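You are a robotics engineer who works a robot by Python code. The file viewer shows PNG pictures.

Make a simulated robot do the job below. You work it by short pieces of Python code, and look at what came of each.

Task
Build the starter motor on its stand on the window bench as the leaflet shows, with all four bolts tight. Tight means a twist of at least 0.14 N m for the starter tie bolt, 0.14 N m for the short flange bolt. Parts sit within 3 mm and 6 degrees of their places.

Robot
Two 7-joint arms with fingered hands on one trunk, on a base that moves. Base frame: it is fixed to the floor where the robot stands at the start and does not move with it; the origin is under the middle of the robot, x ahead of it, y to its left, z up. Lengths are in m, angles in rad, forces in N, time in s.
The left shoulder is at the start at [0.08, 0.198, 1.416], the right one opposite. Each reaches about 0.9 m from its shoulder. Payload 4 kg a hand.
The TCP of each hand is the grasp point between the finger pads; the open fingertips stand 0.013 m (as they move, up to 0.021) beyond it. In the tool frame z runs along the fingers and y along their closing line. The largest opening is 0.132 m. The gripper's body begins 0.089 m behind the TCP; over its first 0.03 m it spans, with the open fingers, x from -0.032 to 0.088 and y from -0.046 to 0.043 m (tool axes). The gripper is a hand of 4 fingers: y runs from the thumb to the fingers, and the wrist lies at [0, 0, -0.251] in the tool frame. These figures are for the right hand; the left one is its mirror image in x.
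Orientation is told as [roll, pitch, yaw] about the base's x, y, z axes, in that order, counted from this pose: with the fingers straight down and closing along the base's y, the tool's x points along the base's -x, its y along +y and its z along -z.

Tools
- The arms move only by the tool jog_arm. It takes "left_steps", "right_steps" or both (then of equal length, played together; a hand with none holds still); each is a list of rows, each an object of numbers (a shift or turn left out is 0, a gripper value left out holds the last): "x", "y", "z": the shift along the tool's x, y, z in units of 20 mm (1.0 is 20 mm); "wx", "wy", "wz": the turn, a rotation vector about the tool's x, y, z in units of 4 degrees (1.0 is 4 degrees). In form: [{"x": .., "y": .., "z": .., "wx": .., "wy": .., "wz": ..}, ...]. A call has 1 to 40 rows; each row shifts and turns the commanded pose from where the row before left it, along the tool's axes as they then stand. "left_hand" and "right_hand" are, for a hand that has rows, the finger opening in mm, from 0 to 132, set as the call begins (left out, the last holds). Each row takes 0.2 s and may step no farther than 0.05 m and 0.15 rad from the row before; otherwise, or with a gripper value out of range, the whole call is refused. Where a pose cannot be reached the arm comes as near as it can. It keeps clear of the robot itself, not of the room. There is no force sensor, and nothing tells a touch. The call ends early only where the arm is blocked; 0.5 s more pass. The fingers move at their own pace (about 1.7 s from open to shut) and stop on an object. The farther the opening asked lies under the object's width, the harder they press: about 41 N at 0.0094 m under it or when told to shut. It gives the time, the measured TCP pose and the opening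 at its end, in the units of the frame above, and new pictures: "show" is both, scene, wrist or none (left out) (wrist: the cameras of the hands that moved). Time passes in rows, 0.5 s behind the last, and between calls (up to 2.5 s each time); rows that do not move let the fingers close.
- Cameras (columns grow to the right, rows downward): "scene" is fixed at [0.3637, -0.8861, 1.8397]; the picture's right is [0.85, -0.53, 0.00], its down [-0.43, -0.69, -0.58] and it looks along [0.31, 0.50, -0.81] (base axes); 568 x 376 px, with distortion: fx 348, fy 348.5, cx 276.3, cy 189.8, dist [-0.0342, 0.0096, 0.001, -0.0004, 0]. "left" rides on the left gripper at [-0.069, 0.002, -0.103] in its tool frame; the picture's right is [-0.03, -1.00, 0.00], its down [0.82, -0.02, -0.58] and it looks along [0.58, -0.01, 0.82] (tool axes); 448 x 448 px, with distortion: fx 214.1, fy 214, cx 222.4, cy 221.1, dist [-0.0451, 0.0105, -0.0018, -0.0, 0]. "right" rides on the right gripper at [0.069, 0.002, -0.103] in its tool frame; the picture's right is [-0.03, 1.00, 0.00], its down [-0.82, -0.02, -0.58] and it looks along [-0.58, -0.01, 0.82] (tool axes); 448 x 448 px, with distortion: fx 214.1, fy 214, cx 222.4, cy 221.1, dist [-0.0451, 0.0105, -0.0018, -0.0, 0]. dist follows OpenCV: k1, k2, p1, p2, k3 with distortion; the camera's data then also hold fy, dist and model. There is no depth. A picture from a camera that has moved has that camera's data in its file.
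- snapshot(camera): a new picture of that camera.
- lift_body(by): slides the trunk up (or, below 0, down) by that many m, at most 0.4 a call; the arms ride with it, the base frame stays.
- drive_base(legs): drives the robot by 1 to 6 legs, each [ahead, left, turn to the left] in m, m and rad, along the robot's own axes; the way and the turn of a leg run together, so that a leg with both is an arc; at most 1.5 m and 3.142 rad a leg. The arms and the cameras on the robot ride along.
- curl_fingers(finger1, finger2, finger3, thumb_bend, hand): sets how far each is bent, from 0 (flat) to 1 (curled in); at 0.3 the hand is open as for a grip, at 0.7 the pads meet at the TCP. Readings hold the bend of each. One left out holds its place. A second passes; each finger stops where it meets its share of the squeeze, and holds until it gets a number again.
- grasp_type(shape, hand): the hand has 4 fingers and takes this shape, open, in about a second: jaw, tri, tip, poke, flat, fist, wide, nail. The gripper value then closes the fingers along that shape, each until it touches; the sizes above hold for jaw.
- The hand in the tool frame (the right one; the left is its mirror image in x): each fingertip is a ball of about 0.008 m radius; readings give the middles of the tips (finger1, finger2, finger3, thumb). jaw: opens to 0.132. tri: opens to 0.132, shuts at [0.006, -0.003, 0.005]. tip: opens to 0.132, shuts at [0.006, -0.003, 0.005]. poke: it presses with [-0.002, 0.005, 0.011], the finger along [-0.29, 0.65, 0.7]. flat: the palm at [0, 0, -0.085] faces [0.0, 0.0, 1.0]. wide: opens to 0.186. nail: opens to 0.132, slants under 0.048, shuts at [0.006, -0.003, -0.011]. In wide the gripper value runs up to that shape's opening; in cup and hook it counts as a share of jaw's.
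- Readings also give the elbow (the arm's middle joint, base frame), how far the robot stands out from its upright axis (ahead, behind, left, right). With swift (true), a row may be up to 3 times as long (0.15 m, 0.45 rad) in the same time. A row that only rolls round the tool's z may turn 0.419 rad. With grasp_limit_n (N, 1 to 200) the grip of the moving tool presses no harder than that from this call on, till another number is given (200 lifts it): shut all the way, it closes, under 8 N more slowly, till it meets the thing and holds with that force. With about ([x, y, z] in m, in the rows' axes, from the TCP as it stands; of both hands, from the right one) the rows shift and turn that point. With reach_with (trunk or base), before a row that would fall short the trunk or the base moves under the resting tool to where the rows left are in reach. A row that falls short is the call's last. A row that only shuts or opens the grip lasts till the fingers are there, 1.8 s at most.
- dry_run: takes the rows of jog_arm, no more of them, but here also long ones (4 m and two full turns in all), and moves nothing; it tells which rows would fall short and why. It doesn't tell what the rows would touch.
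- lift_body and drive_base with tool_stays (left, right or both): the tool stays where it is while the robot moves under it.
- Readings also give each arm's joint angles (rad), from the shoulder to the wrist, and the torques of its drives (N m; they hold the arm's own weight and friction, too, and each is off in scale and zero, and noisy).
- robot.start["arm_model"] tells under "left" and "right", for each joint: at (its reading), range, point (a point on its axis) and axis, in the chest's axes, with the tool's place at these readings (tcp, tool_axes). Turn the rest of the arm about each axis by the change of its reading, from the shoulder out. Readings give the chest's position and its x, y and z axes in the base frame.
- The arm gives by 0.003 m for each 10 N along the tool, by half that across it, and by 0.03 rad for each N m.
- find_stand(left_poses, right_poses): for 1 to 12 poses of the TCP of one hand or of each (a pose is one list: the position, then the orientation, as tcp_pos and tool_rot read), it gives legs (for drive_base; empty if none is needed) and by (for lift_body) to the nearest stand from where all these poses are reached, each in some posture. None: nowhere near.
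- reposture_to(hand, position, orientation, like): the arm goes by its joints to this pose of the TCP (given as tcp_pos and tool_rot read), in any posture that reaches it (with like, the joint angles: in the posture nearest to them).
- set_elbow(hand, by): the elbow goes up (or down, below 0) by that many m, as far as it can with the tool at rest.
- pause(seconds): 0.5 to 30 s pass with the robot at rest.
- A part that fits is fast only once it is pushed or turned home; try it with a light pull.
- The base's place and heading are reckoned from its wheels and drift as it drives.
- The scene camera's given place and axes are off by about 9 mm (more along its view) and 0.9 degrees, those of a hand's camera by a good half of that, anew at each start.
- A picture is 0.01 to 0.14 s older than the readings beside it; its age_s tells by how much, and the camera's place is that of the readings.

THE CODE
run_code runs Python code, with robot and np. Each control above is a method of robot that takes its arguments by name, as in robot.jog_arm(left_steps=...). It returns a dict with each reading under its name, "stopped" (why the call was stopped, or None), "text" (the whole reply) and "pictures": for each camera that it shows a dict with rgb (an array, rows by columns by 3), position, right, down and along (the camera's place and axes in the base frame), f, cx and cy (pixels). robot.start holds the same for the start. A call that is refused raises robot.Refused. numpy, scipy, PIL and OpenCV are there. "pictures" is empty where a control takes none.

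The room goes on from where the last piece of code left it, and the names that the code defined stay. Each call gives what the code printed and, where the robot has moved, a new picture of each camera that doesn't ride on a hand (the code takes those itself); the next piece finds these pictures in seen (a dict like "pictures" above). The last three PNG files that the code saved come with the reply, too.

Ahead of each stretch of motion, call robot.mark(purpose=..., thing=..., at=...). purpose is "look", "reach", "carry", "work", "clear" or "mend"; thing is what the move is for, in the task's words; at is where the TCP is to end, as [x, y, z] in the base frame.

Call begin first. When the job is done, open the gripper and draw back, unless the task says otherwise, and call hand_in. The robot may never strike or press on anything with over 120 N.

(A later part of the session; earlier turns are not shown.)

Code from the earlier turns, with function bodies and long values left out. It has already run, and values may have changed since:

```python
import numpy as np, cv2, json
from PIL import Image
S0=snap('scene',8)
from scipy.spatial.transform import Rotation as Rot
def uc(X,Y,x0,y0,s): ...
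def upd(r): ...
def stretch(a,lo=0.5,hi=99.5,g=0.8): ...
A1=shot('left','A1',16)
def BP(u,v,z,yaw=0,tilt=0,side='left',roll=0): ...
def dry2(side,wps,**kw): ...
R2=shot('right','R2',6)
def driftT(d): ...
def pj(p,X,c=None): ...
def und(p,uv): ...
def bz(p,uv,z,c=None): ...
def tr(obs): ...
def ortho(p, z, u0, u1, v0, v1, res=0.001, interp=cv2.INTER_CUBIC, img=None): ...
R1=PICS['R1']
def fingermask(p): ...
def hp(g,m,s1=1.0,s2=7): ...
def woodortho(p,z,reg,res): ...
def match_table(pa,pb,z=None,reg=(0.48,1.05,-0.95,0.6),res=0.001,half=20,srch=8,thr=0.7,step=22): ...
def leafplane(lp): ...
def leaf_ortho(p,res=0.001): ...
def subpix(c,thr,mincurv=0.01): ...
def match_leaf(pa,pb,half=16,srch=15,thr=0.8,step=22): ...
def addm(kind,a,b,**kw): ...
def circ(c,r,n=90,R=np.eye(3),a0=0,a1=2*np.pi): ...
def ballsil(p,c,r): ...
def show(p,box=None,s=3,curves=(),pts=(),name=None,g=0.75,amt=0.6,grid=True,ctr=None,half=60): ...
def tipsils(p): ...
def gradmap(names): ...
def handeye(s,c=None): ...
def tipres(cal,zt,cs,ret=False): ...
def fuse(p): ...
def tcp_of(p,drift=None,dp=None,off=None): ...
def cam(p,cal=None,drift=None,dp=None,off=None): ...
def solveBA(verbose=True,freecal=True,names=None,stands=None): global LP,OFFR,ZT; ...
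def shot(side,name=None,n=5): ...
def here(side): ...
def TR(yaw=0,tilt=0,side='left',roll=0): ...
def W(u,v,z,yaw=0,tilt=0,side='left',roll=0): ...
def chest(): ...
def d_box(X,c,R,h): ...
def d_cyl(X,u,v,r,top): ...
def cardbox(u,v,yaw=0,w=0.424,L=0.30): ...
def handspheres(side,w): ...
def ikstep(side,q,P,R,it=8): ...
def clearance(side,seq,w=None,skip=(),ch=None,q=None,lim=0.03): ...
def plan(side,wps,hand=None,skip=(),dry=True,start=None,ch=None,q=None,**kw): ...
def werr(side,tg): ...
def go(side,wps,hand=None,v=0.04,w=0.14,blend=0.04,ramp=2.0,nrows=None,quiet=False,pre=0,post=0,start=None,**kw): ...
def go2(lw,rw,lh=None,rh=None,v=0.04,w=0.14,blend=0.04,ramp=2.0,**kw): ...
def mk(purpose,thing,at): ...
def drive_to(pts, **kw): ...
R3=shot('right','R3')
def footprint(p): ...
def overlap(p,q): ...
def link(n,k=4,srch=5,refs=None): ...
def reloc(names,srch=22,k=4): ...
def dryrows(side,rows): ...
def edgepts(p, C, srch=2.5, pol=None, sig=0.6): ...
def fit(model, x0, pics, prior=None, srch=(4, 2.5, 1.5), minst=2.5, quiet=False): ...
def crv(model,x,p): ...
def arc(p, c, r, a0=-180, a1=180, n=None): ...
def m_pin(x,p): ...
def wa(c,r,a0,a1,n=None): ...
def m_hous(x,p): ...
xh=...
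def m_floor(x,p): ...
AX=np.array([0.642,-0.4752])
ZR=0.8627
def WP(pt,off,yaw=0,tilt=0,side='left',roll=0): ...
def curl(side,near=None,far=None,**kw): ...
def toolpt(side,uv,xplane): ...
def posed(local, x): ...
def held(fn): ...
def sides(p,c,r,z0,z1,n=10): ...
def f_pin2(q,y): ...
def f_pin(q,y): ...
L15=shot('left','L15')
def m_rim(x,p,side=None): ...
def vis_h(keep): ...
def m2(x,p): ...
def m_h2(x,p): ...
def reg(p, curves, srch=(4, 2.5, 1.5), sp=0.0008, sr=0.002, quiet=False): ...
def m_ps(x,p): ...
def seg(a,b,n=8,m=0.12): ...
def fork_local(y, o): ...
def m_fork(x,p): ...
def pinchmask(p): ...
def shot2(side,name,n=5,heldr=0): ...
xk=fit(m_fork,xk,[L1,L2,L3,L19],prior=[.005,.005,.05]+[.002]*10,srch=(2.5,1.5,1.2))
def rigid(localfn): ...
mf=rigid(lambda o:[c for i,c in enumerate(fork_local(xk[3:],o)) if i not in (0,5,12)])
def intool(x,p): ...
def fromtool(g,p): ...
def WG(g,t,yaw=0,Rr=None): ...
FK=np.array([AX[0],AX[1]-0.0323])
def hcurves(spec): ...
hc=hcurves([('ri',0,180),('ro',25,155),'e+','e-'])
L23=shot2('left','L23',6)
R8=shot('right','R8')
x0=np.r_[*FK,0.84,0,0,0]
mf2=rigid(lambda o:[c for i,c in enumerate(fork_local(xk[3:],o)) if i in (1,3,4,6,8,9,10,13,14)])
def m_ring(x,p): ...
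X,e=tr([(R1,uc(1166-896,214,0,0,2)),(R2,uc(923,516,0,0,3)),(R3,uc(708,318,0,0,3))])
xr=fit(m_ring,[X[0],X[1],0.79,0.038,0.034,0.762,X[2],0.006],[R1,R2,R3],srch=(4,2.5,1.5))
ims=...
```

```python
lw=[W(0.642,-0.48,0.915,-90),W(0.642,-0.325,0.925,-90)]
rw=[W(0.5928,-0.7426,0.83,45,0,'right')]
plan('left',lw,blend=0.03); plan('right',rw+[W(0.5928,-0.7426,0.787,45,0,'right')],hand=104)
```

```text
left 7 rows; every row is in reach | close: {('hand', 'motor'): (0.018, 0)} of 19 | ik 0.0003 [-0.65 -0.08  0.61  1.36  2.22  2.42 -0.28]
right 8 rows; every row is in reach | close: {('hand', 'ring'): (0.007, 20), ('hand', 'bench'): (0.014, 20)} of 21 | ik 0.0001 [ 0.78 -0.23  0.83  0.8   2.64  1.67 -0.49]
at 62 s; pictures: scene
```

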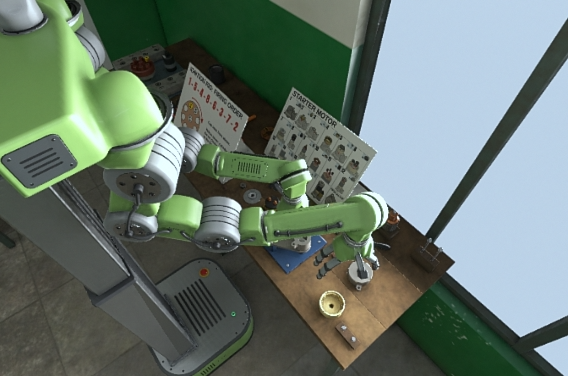

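```python
mk('reach','ring gear',[0.5928,-0.7426,0.787])
go2(lw,rw,rh=104,blend=0.03,grasp_limit_n=16);
```

```text
left 7 rows; at [ 0.6434 -0.3241  0.9262] err mm [1.4 0.9 1.2] deg [-0.05 -0.14 -0.26] grip 0.1378 q [-0.639, -0.082, 0.609, 1.367, 2.22, 2.417, -0.29]
right 7 rows; at [ 0.5932 -0.7442  0.8294] err mm [ 0.4 -1.6 -0.6] deg [ 0.28 -0.01 -0.06] grip 0.103 q [0.775, -0.3, 0.937, 0.873, 2.573, 1.826, -0.562]
at 64 s; pictures: scene
```

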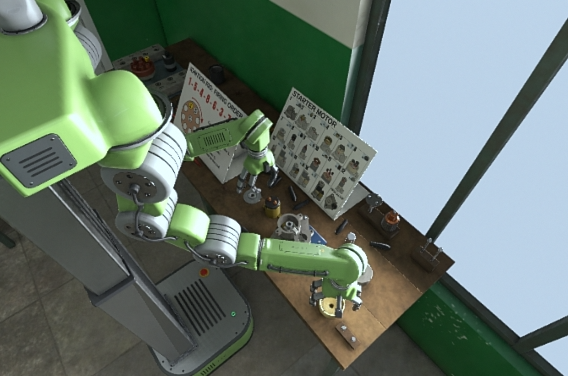

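```python
L24=shot2('left','L24',6); R9=shot2('right','R9',6); print(link('R9'),link('L24')); solveBA(1,False,['R9','L24'],[])
def m_ring(x,p):
    u,v,zt,ro,ri,zb,zf,rh=x
    return [arc(p,(u,v,zt),ro,70,290),arc(p,(u,v,zf),rh,0,360,20)]+([arc(p,(u,v,zb),ro,-50,50)] if p['name'] not in('R3','R9') else [arc(p,(u,v,zt),ro,-70,70)])
xr=fit(m_ring,xr,[R1,R2,R3,R9],srch=(2.5,1.5))
show(R9,name='a.png',curves=crv(m_ring,xr,R9)+tipsils(R9),g=1); show(L24,name='b.png',curves=m_hous(xh,L24)); print(R9['tips'])
```

```text
[('R3', 76, [-0.1, -0.7]), ('R2', 58, [-0.4, -0.6]), ('R1', 69, [-0.2, -0.8]), ('S0', 60, [-0.1, -0.6])] [('L2', 62, [-0.1, 0.6]), ('R0', 33, [-0.2, 0.5]), ('L1', 58, [0.1, 0.6]), ('S0', 44, [0.8, 1.0])]
R9 [ 0.4  0.2 -0.9 -0.3 -0.2 -0.3]
L24 [-0.2  0.5 -0.5 -0.4 -0.2  1.6]
fit [ 592.7 -742.4  792.4   38.5   34.   763.5  764.6    6.1] +- [ 0.08  0.09  0.24  0.08 20.    0.83  0.39  0.11] rms px 0.26 n 293
a.png R9 box (0, 0, 448, 448) s 3
b.png L24 box (0, 0, 448, 448) s 3
[[ 0.0172  0.0602  0.0046]
 [-0.0185  0.0598  0.0056]
 [-0.018  -0.0601  0.0052]
 [ 0.0177 -0.0598  0.0049]]
at 64 s; pictures: a.png, b.png
```

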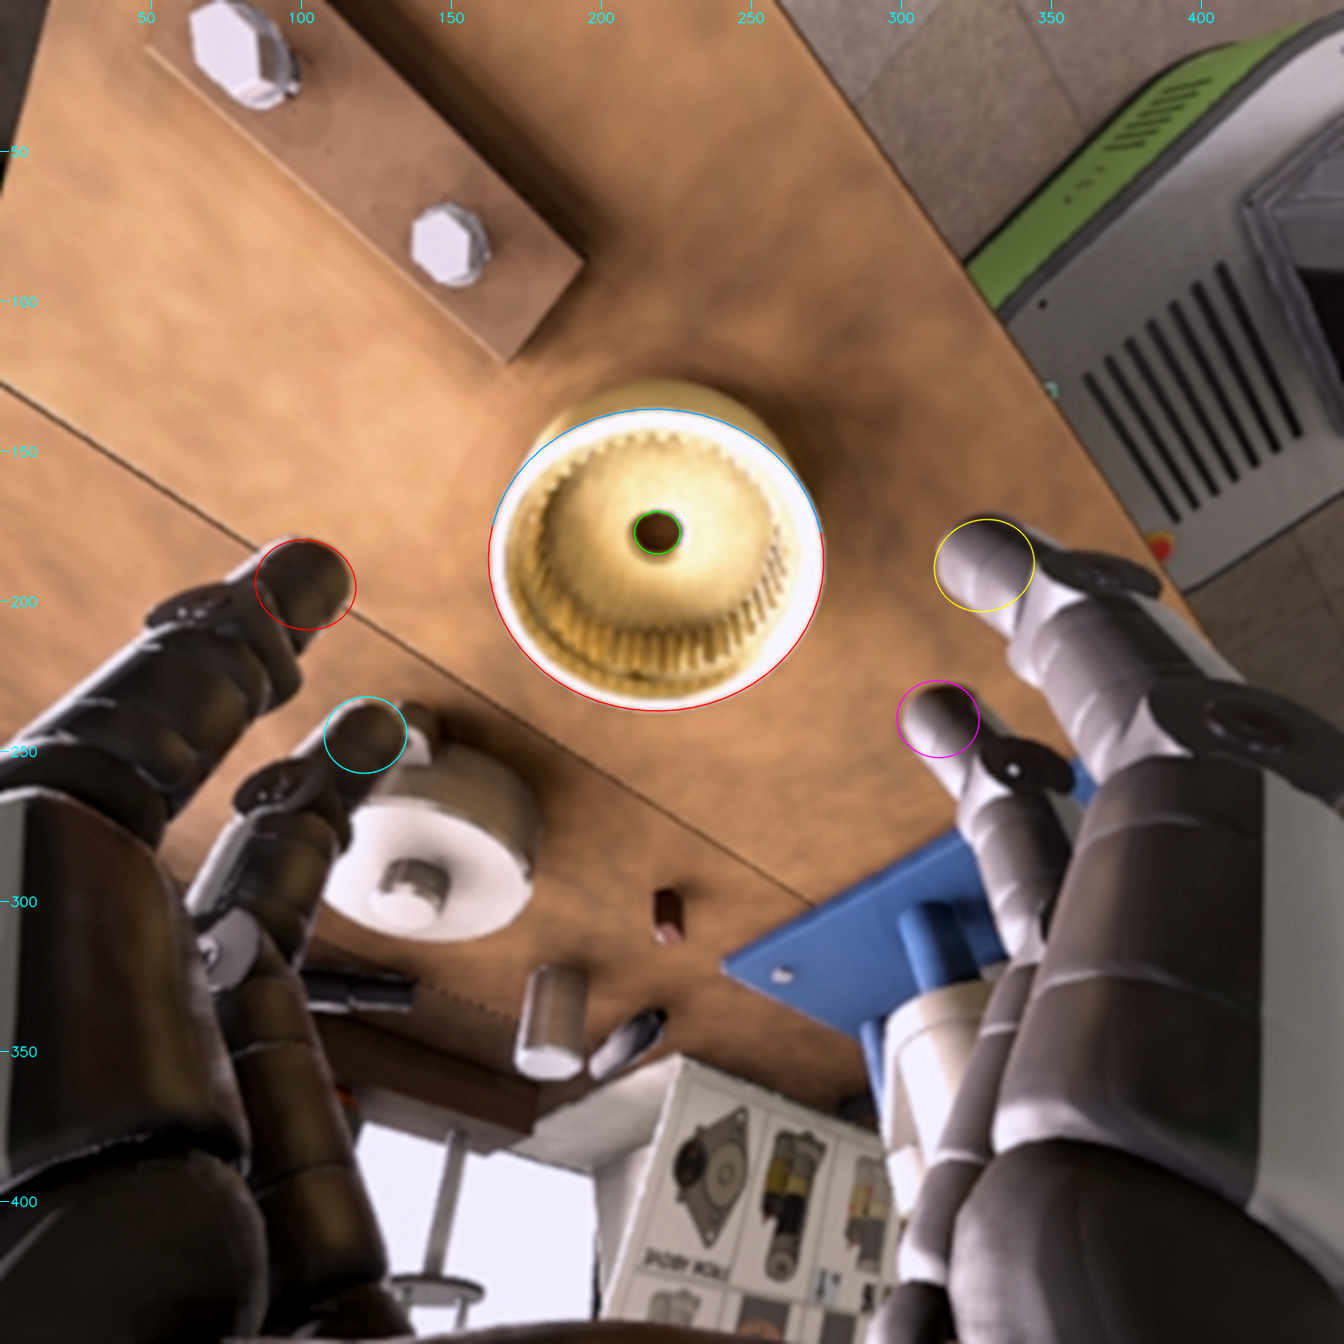

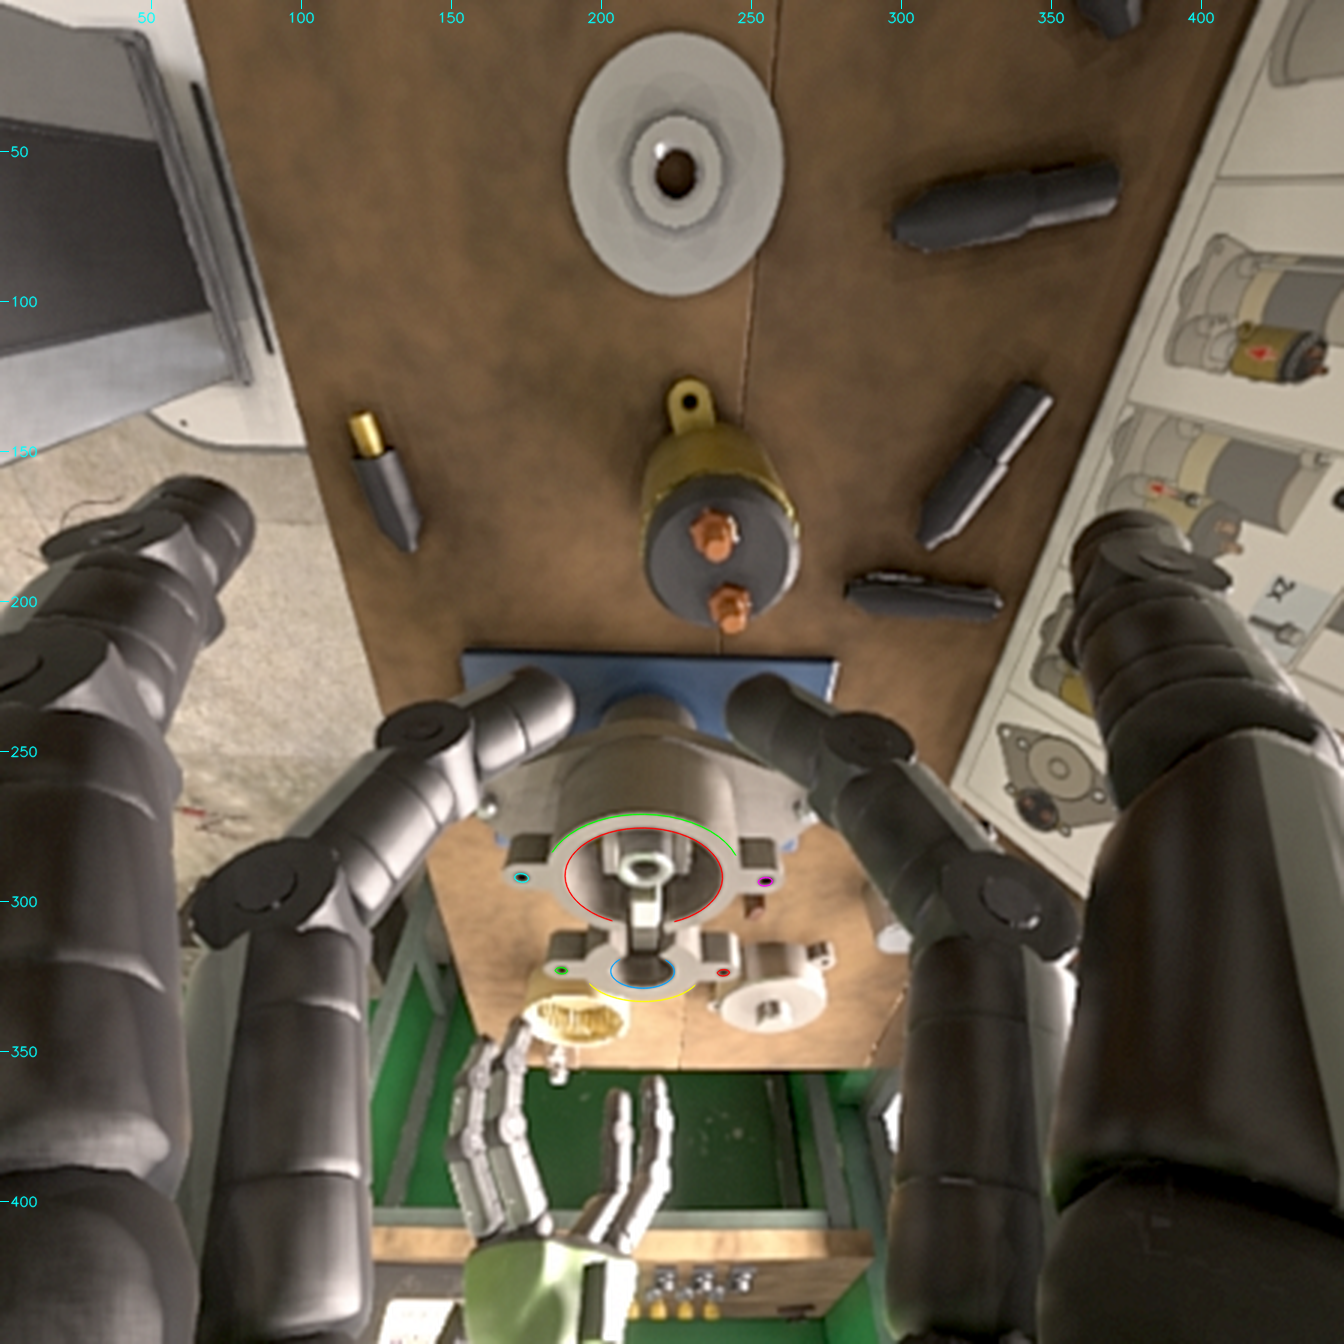

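```python
def grip(side,mm,lim=None):
    k={} if lim is None else {'grasp_limit_n':lim}
    r=upd(robot.jog_arm(**{side+'_steps':[{'z':0.}],side+'_hand':float(mm)},**k)); print(side,'tips',r[side+'_fingertips'],'bend',r[side+'_bend'],'grip',r[side+'_grip_width'],'t',r['t']); return r
go('right',[W(0.5927,-0.7424,0.7855,45,0,'right')],v=0.02)
grip('right',0,16);
```

```text
right 5 rows; at [ 0.5931 -0.7416  0.7875] err mm [0.4 0.8 2. ] deg [-0.22 -0.1   0.06] grip 0.103 q [0.766, -0.239, 0.813, 0.831, 2.632, 1.677, -0.487] t 65.5
right tips [[0.0187, 0.0372, 0.0055], [-0.0177, 0.0372, 0.0044], [-0.0182, -0.0386, 0.0056], [0.0187, -0.0397, 0.0048]] bend [0.52, 0.53, 0.51, 0.5] grip 0.0619 t 67.8
at 68 s; pictures: scene
```

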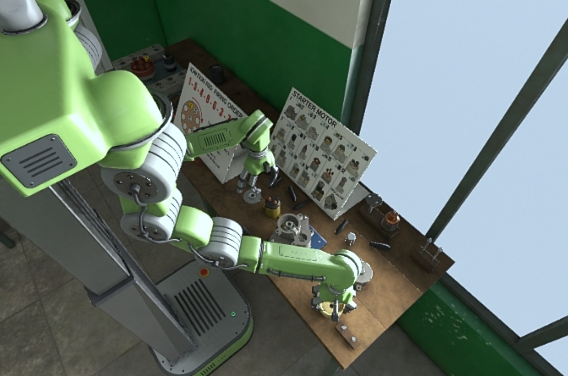

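```python
R10=shot2('right','R10',6,heldr=80)
def axi(fn):
    def m(x,p):
        Rr=Rot.from_rotvec([x[3],x[4],0]).as_matrix(); t=np.array(x[:3]); q={'_o':Rr.T@(cam(p)[0]-t),'side':p['side']}
        return [c@Rr.T+t for c in fn(q,*x[5:])]
    return m
def f_ring(q):
    # origin: bottom of the outer wall
    return [arc(q,(0,0,.0285),.0383,-55,55),arc(q,(0,0,.0285),.0383,125,235),arc(q,(0,0,0),.0383,-45,45),arc(q,(0,0,.0285),.0345,130,230)]
xg=fit(axi(f_ring),[0.5927,-0.7424,0.764,0,0],[R10],prior=[.003,.003,.001,.03,.03]); G=intool(np.r_[xg,0],R10); print(G[0],G[1][:,2])
show(R10,ctr=xg[:3]+[0,0,.02],half=110,s=5,name='a.png',curves=crv(axi(f_ring),xg,R10)+tipsils(R10),g=1.3);
```

```text
fit [ 593.2 -743.2  765.3   -3.2   -3.1] +- [0.16 0.17 0.21 5.31 4.73] rms px 0.28 n 64
[ 0.001  -0.001   0.0223] [ 0.0015 -0.0011 -1.    ]
a.png R10 box (102, 109, 322, 329) s 5
at 68 s; pictures: a.png
```

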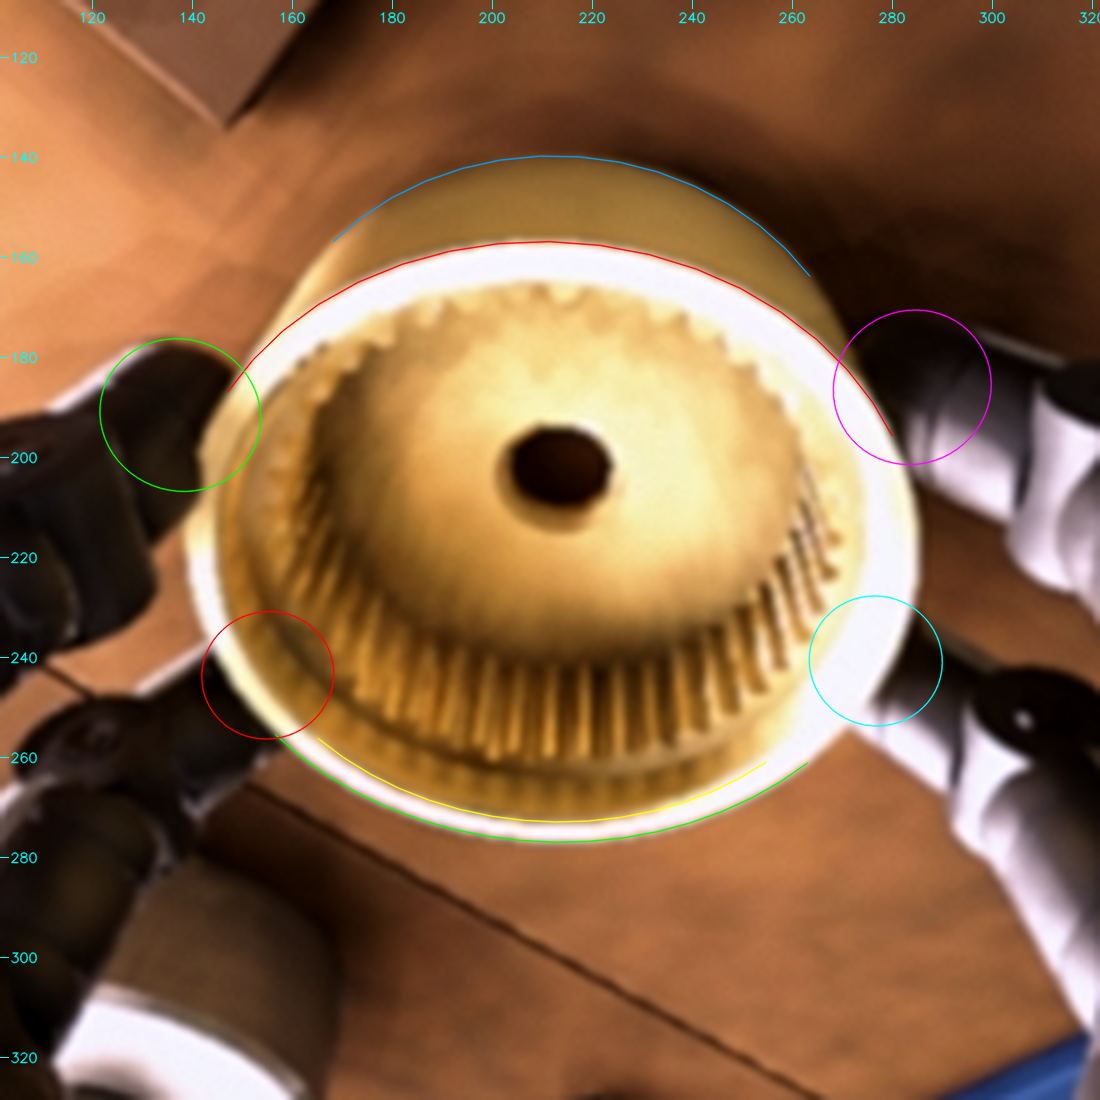

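```python
Gz=lambda side,yaw,off: (np.array(off,float),TR(yaw,0,side).T)
offR=np.array([0.0005,-0.001,0.0225])
wp=[WP([0.595,-0.735,0.85],offR,40,0,'right'),WP([0.62,-0.62,0.895],offR,20,0,'right'),WP([AX[0],AX[1]-0.02,0.895],offR,0,0,'right'),WP([*AX,0.877],offR,0,0,'right')]
plan('right',wp,blend=0.04)
mk('carry','ring gear',WP([*AX,ZR],offR,0,0,'right')[0])
r=go('right',wp,blend=0.04,v=0.035); print(r['right_fingertips'])
```

```text
right 11 rows; every row is in reach | close: {('hand', 'ring'): (-0.01, 0), ('hand', 'bench'): (0.024, 0), ('hand', 'motor'): (0.021, 35), ('hand', 'boss'): (0.021, 35)} of 36 | ik 0.0002 [-0.   -0.56  1.    1.31  2.38  2.18  0.81]
right 13 rows; at [ 0.6406 -0.4735  0.8989] err mm [-1.9  0.7 -0.6] deg [ 0.01 -0.01  0.11] grip 0.0615 q [-0.016, -0.546, 0.967, 1.333, 2.375, 2.183, 0.82] t 70.9
[[0.0187, 0.0372, 0.0055], [-0.0177, 0.0372, 0.0044], [-0.0182, -0.0386, 0.0056], [0.0187, -0.0397, 0.0048]]
at 71 s; pictures: scene
```

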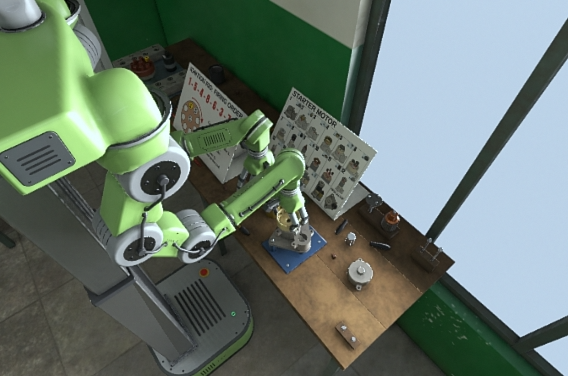

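```python
R11=shot2('right','R11',6,heldr=80); L25=shot2('left','L25',6)
x0=fromtool((offR,G[1]),R11)[:5]; x0[3:]=0
show(R11,ctr=[*AX,0.88],half=130,s=5,name='a.png',curves=crv(axi(f_ring),x0,R11)+m_hous(xh,R11),g=1.0);show(L25,ctr=[*AX,0.88],half=65,s=9,name='b.png',curves=crv(axi(f_ring),x0,L25)+m_hous(xh,L25),g=1.0);
```

```text
a.png R11 box (82, 77, 342, 337) s 5
b.png L25 box (148, 240, 278, 370) s 9
at 71 s; pictures: a.png, b.png
```

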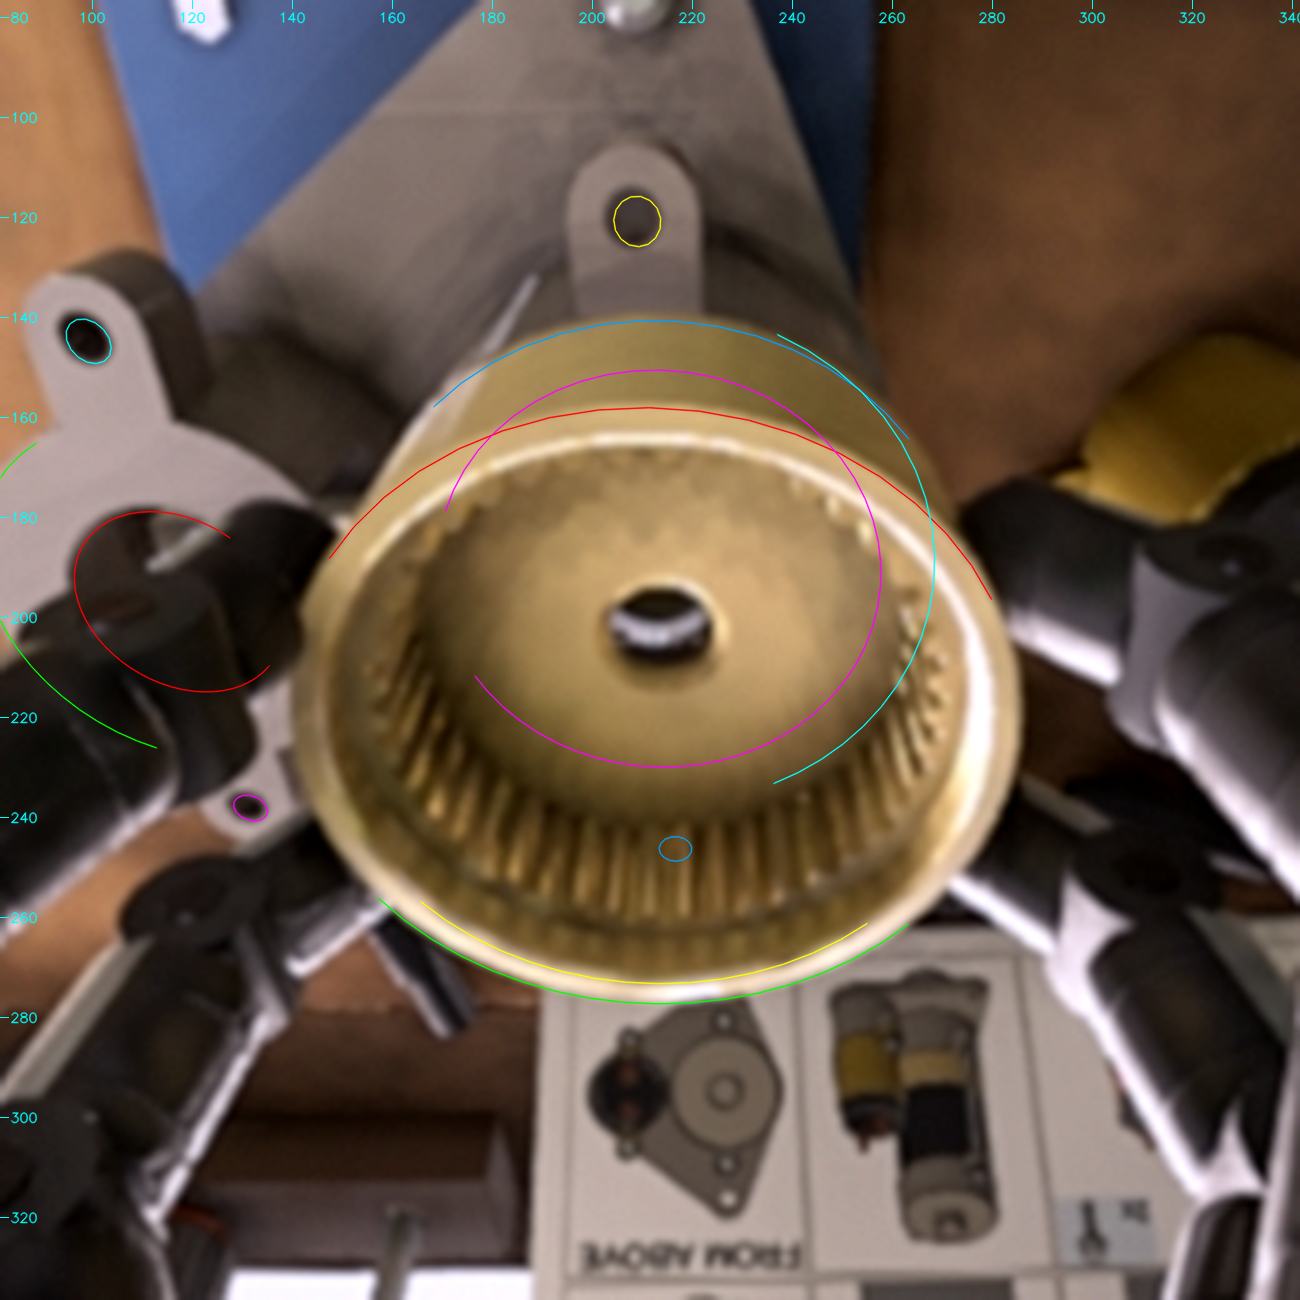

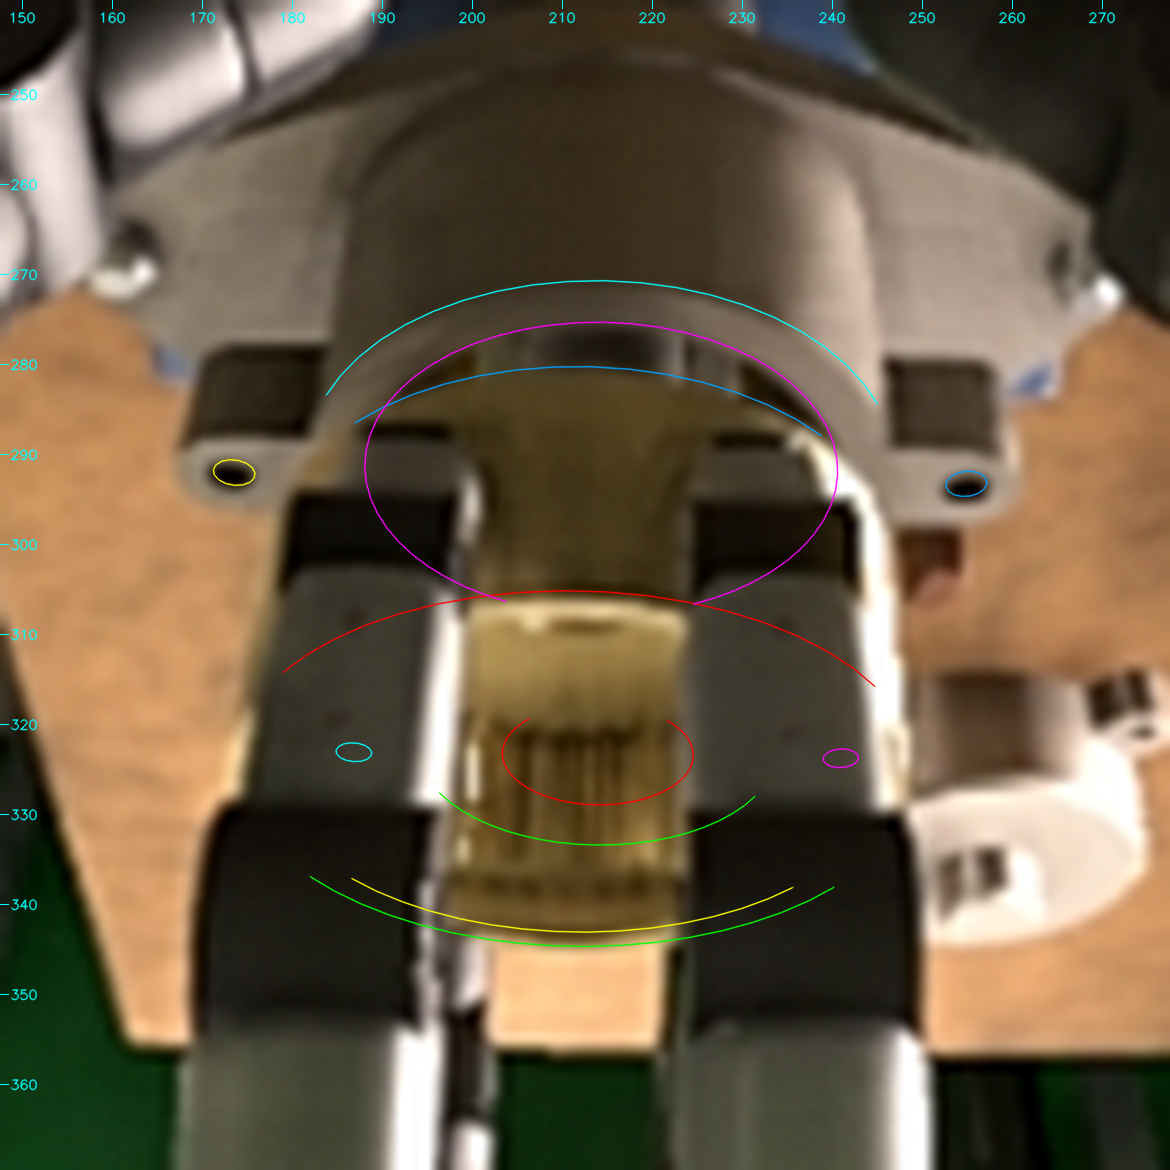

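```python
reg(R11,hcurves(['e-','s-','s+',('rso',175,260),('rs',150,250)])); reg(L25,hcurves(['e-','e+',('ro',30,150),('ri',50,130)]))
def f_ring2(q):
    if q['side']=='right': return f_ring(q)
    return sides(q,(0,0),.0383,0.003,0.026,14)+[arc(q,(0,0,.0285),.0383,160,200),arc(q,(0,0,0),.0383,-25,25)]
xg=fit(axi(f_ring2),x0,[R11,L25],prior=[.003,.003,.002,.02,.02]); G=intool(np.r_[xg,0],R11); print(G[0],G[1][:,2], xg[:2]-AX)
```

```text
reg R11 [ 0.5  0.4 -0.2  0.1 -0.   0.5] rms px 0.27 75
reg L25 [ 0.1  0.3 -0.5  0.4  0.3  0.4] rms px 0.2 65
fit [ 640.  -473.9  876.3    6.4    3.8] +- [0.13 0.15 0.16 4.96 3.62] rms px 0.35 n 110
[ 0.0011 -0.0008  0.0224] [-0.004  -0.0061 -1.    ] [-0.002   0.0013]
at 71 s; pictures: none, as the robot has not moved
```

```python
def rel(side,d,yaw=0,v=0.008,rot=None,first=None,**kw):
    P,R=here(side); Q=Rot.from_rotvec(rot if rot is not None else [0,0,np.radians(yaw)]).as_matrix()
    wps=[(P+np.array(d),Q@R)]
    if first is not None: wps=[(P+np.array(first),Q@R)]+wps
    return go(side,wps,v=v,blend=0.002,**kw)
d=np.r_[AX-xg[:2],ZR+0.0055-xg[2]]
rel('right',d,first=[d[0],d[1],d[2]*0.4]);
```

```text
right 3 rows; at [ 0.6441 -0.4729  0.8923] err mm [1.  1.6 1.7] deg [ 0.06 -0.03  0.03] grip 0.0615 q [-0.014, -0.527, 0.944, 1.319, 2.391, 2.157, 0.833] t 71.9
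at 72 s; pictures: scene
```

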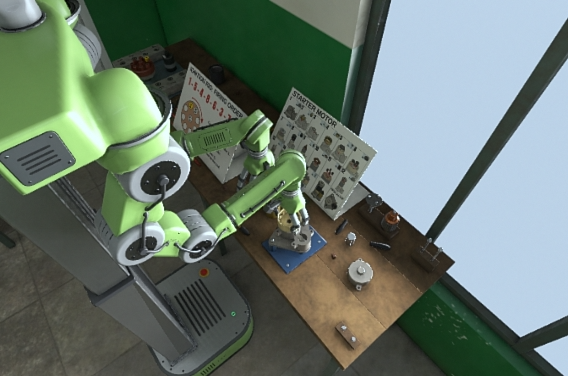

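```python
R12=shot2('right','R12',6,heldr=80); L26=shot2('left','L26',6)
reg(R12,hcurves(['e-','s-','s+',('rso',175,260),('rs',150,250)])); reg(L26,hcurves(['e-','e+',('ro',50,130)]))
x0=fromtool(G,R12)[:5]; x0[3:]=0
xg=fit(axi(f_ring2),x0,[R12,L26],prior=[.003,.003,.002,.02,.02]); print(intool(np.r_[xg,0],R12)[0], xg[:2]-AX, xg[2]-ZR)
show(R12,ctr=[*AX,0.88],half=130,s=4,name='a.png',curves=crv(axi(f_ring2),xg,R12),g=1.0);show(L26,ctr=[*AX,0.87],half=55,s=9,name='b.png',curves=crv(axi(f_ring2),xg,L26),g=1.0);
```

```text
reg R12 [-0.3 -0.4 -0.1 -0.1  0.3  0.1] rms px 0.29 75
reg L26 [ 0.1  0.2 -0.5  0.5  0.3  0.3] rms px 0.21 45
fit [ 642.8 -473.9  869.8    7.1    2.1] +- [0.13 0.14 0.16 5.07 3.53] rms px 0.31 n 108
[ 0.001  -0.0007  0.0225] [0.0008 0.0013] 0.00708076417942427
a.png R12 box (81, 79, 341, 339) s 4
b.png L26 box (158, 243, 268, 353) s 9
at 72 s; pictures: a.png, b.png
```

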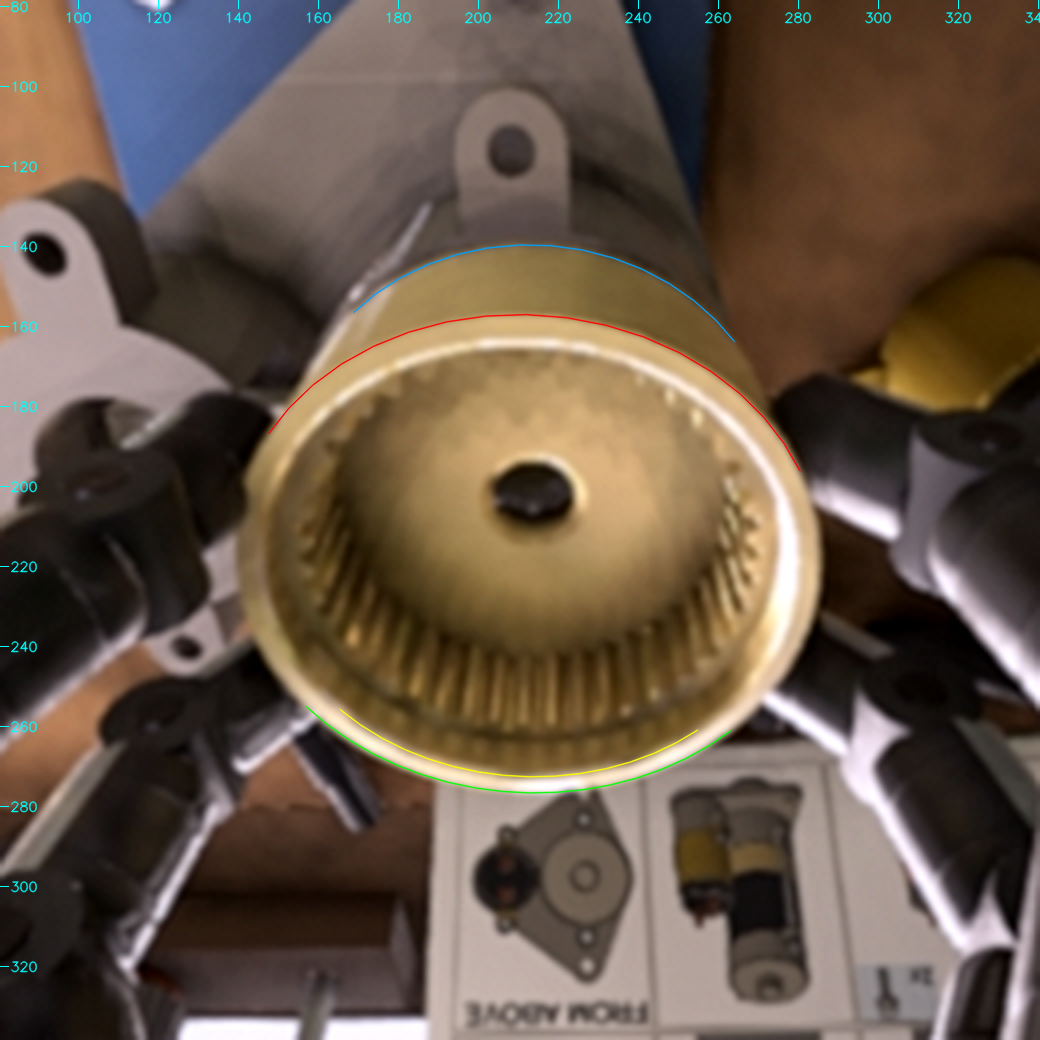

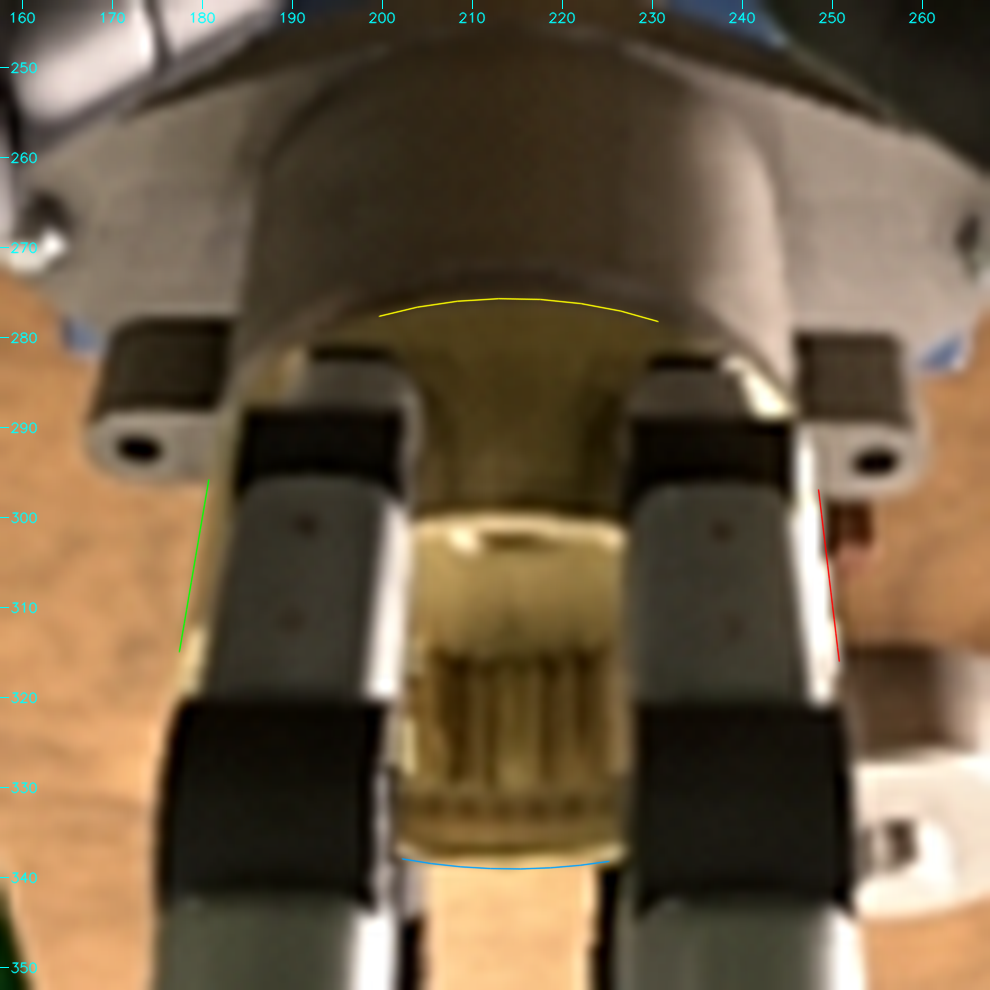

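```python
d=np.r_[AX-xg[:2],ZR-0.0015-xg[2]]
r=rel('right',d,first=[d[0],d[1],-0.001],v=0.004); print(r['right_fingertips'],r['right_joint torques'])
```

```text
right 5 rows; at [ 0.643  -0.4744  0.884 ] err mm [0.  0.2 0.3] deg [-0.22 -0.17 -0.11] grip 0.0614 q [-0.009, -0.517, 0.922, 1.316, 2.407, 2.128, 0.845] t 73.3
[[0.0187, 0.0372, 0.0055], [-0.0177, 0.0372, 0.0044], [-0.0182, -0.0386, 0.0056], [0.0187, -0.0397, 0.0048]] [0.22, 4.25, 7.53, 4.15, -0.21, -0.14, -0.01]
at 73 s; pictures: scene
```

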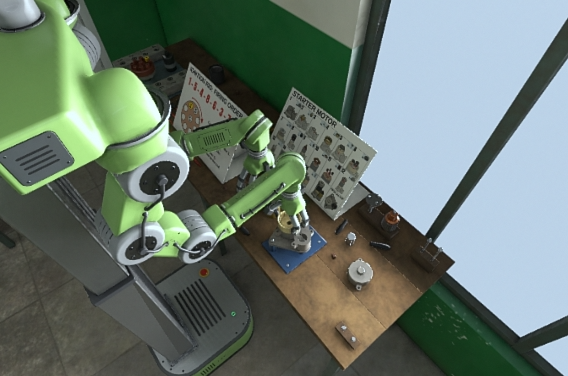

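```python
R13=shot2('right','R13',6,heldr=80); L27=shot2('left','L27',6)
reg(R13,hcurves(['e-','s-','s+',('rso',175,260),('rs',150,250)])); reg(L27,hcurves(['e-','e+']))
x0=fromtool(G,R13)[:5]; x0[3:]=0
xg=fit(axi(f_ring2),x0,[R13,L27],prior=[.003,.003,.002,.03,.03]); print(intool(np.r_[xg,0],R13)[0], xg[:2]-AX, xg[2]-ZR)
show(R13,ctr=[*AX,0.88],half=130,s=4,name='a.png',curves=crv(axi(f_ring2),xg,R13),g=1.0);show(L27,ctr=[*AX,0.87],half=55,s=9,name='b.png',g=0.7);
```

```text
reg R13 [ 0.6 -0.7  1.3 -0.7 -0.1  0.3] rms px 0.37 72
reg L27 [ 0.1  0.2 -0.5  0.5  0.2  0.3] rms px 0.15 32
fit [ 642.5 -475.8  863.3   -0.2    2.9] +- [0.14 0.14 0.17 5.21 3.78] rms px 0.32 n 109
[ 0.0011 -0.0006  0.0219] [ 0.0005 -0.0006] 0.000578052369827442
a.png R13 box (84, 85, 344, 345) s 4
b.png L27 box (159, 243, 269, 353) s 9
at 73 s; pictures: a.png, b.png
```

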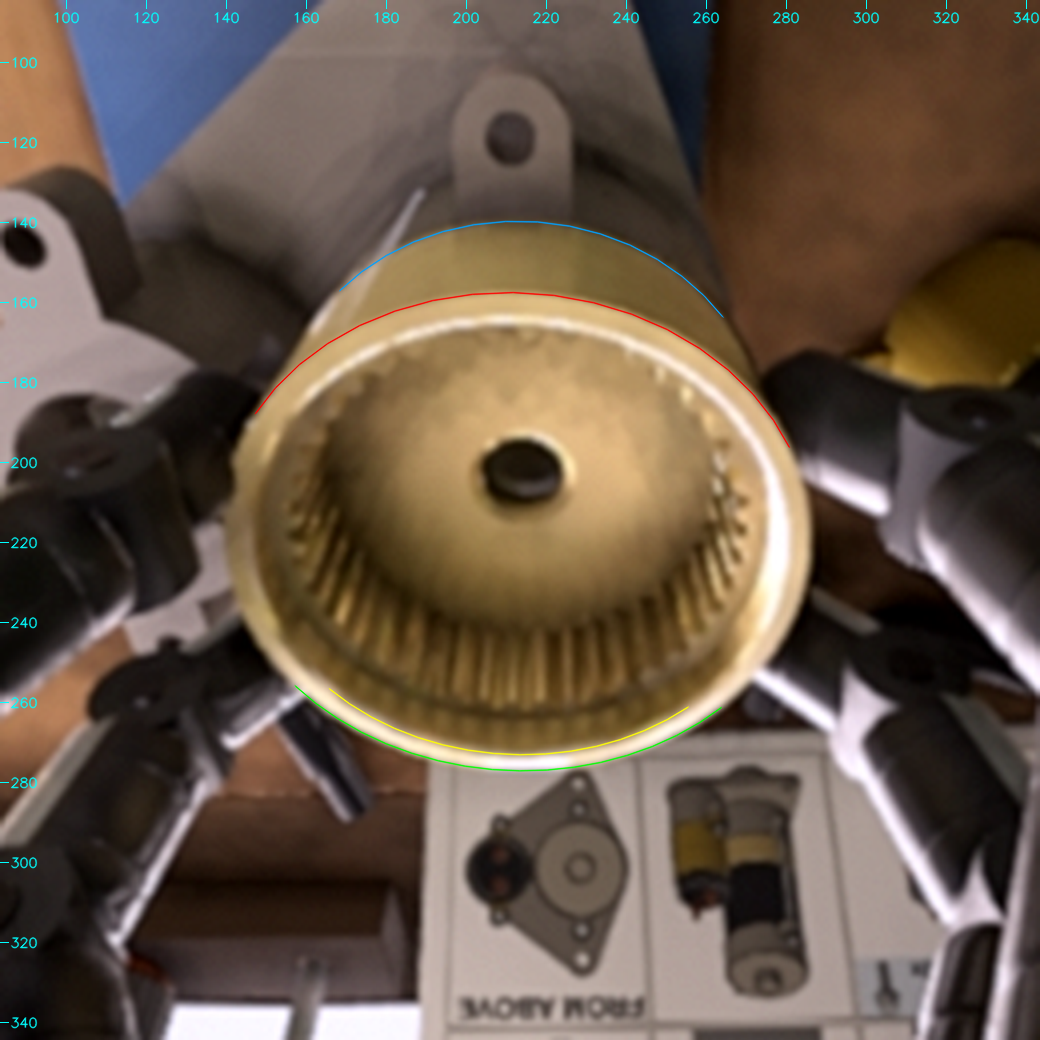

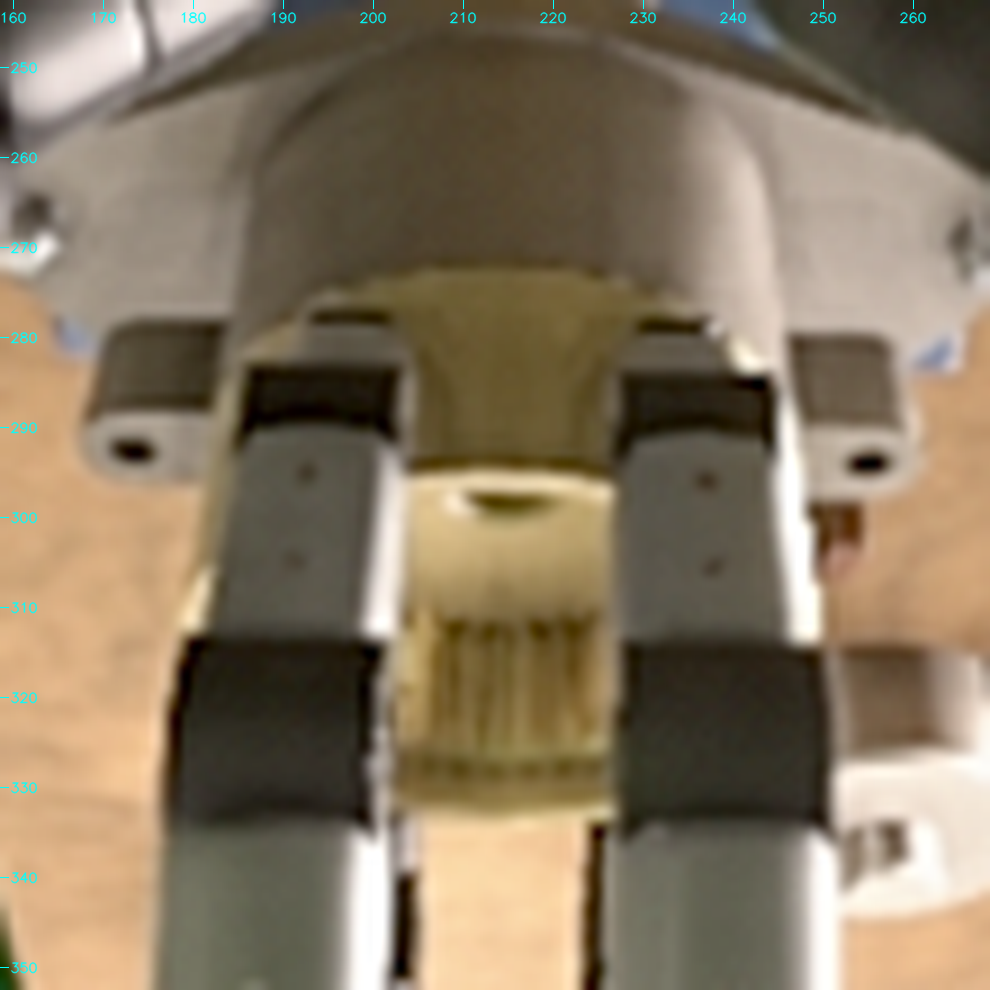

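```python
mk('clear','ring gear',[0.643,-0.474,0.94])
P,R=here('right')
r=go('right',[(P+[0,0,0.03],R),W(0.66,-0.50,0.955,20,0,'right')],hand=92,pre=2,blend=0.02)
print('carrier',tr([(L15,uc(735,1036,0,0,3)),(R1,uc(1384-896,594,0,0,2)),(R3,uc(361,915,0,0,3)),(R2,uc(573,993,0,0,3))]))
print('carrier foot',tr([(L15,uc(727,928,0,0,3)),(R3,uc(397,826,0,0,3)),(R2,uc(581,905,0,0,3)),(R9,uc(459,1134,0,0,3))]))
print('armature top',tr([(L15,uc(608,1116,0,0,3)),(R1,uc(1299-896,620,0,0,2)),(R2,uc(483,972,0,0,3))]))
print('tiebolt',tr([(L15,uc(421,1163,0,0,3)),(R1,uc(1157-896,628,0,0,2)),(S0,uc(778,360,300,180,6))]),tr([(R1,uc(1115-896,628,0,0,2)),(S0,uc(843,417,300,180,6))]))
print('leaflet corner',tr([(A1,(447-1036/3,447-1225/3)),(R9,uc(680,1053,0,0,3)),(R3,uc(587,796,0,0,3))]))
show(A1,box=(0,130,130,260),s=8,name='a.png');
```

```text
right 6 rows; at [ 0.6604 -0.5006  0.9528] err mm [ 0.4 -0.6 -2.2] deg [ 0.34  0.24 -0.26] grip 0.0901 q [0.072, -0.56, 1.178, 1.229, 2.274, 2.347, 0.284] t 76.5
carrier (array([ 0.9314, -0.5845,  0.8554]), [[np.float64(-0.2), np.float64(-0.4)], [np.float64(-0.1), np.float64(0.6)], [np.float64(0.5), np.float64(0.3)], [np.float64(-0.1), np.float64(-0.4)]])
carrier foot (array([ 0.9328, -0.585 ,  0.7856]), [[np.float64(-0.4), np.float64(0.2)], [np.float64(0.0), np.float64(0.6)], [np.float64(-0.2), np.float64(0.2)], [np.float64(0.5), np.float64(-1.1)]])
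armature top (array([ 0.932 , -0.6687,  0.8813]), [[np.float64(-0.1), np.float64(-1.2)], [np.float64(-0.2), np.float64(0.5)], [np.float64(-0.1), np.float64(0.6)]])
tiebolt (array([ 0.9299, -0.806 ,  0.8885]), [[np.float64(0.3), np.float64(-0.4)], [np.float64(-0.5), np.float64(0.4)], [np.float64(-0.2), np.float64(-0.0)]]) (array([ 0.93  , -0.8472,  0.8874]), [[np.float64(0.0), np.float64(0.0)], [np.float64(-0.0), np.float64(0.0)]])
leaflet corner (array([ 0.814 , -0.524 ,  0.7634]), [[np.float64(0.7), np.float64(1.3)], [np.float64(-0.3), np.float64(0.7)], [np.float64(0.6), np.float64(-0.7)]])
a.png A1 box (0, 130, 130, 260) s 8
at 77 s; pictures: scene, a.png
```

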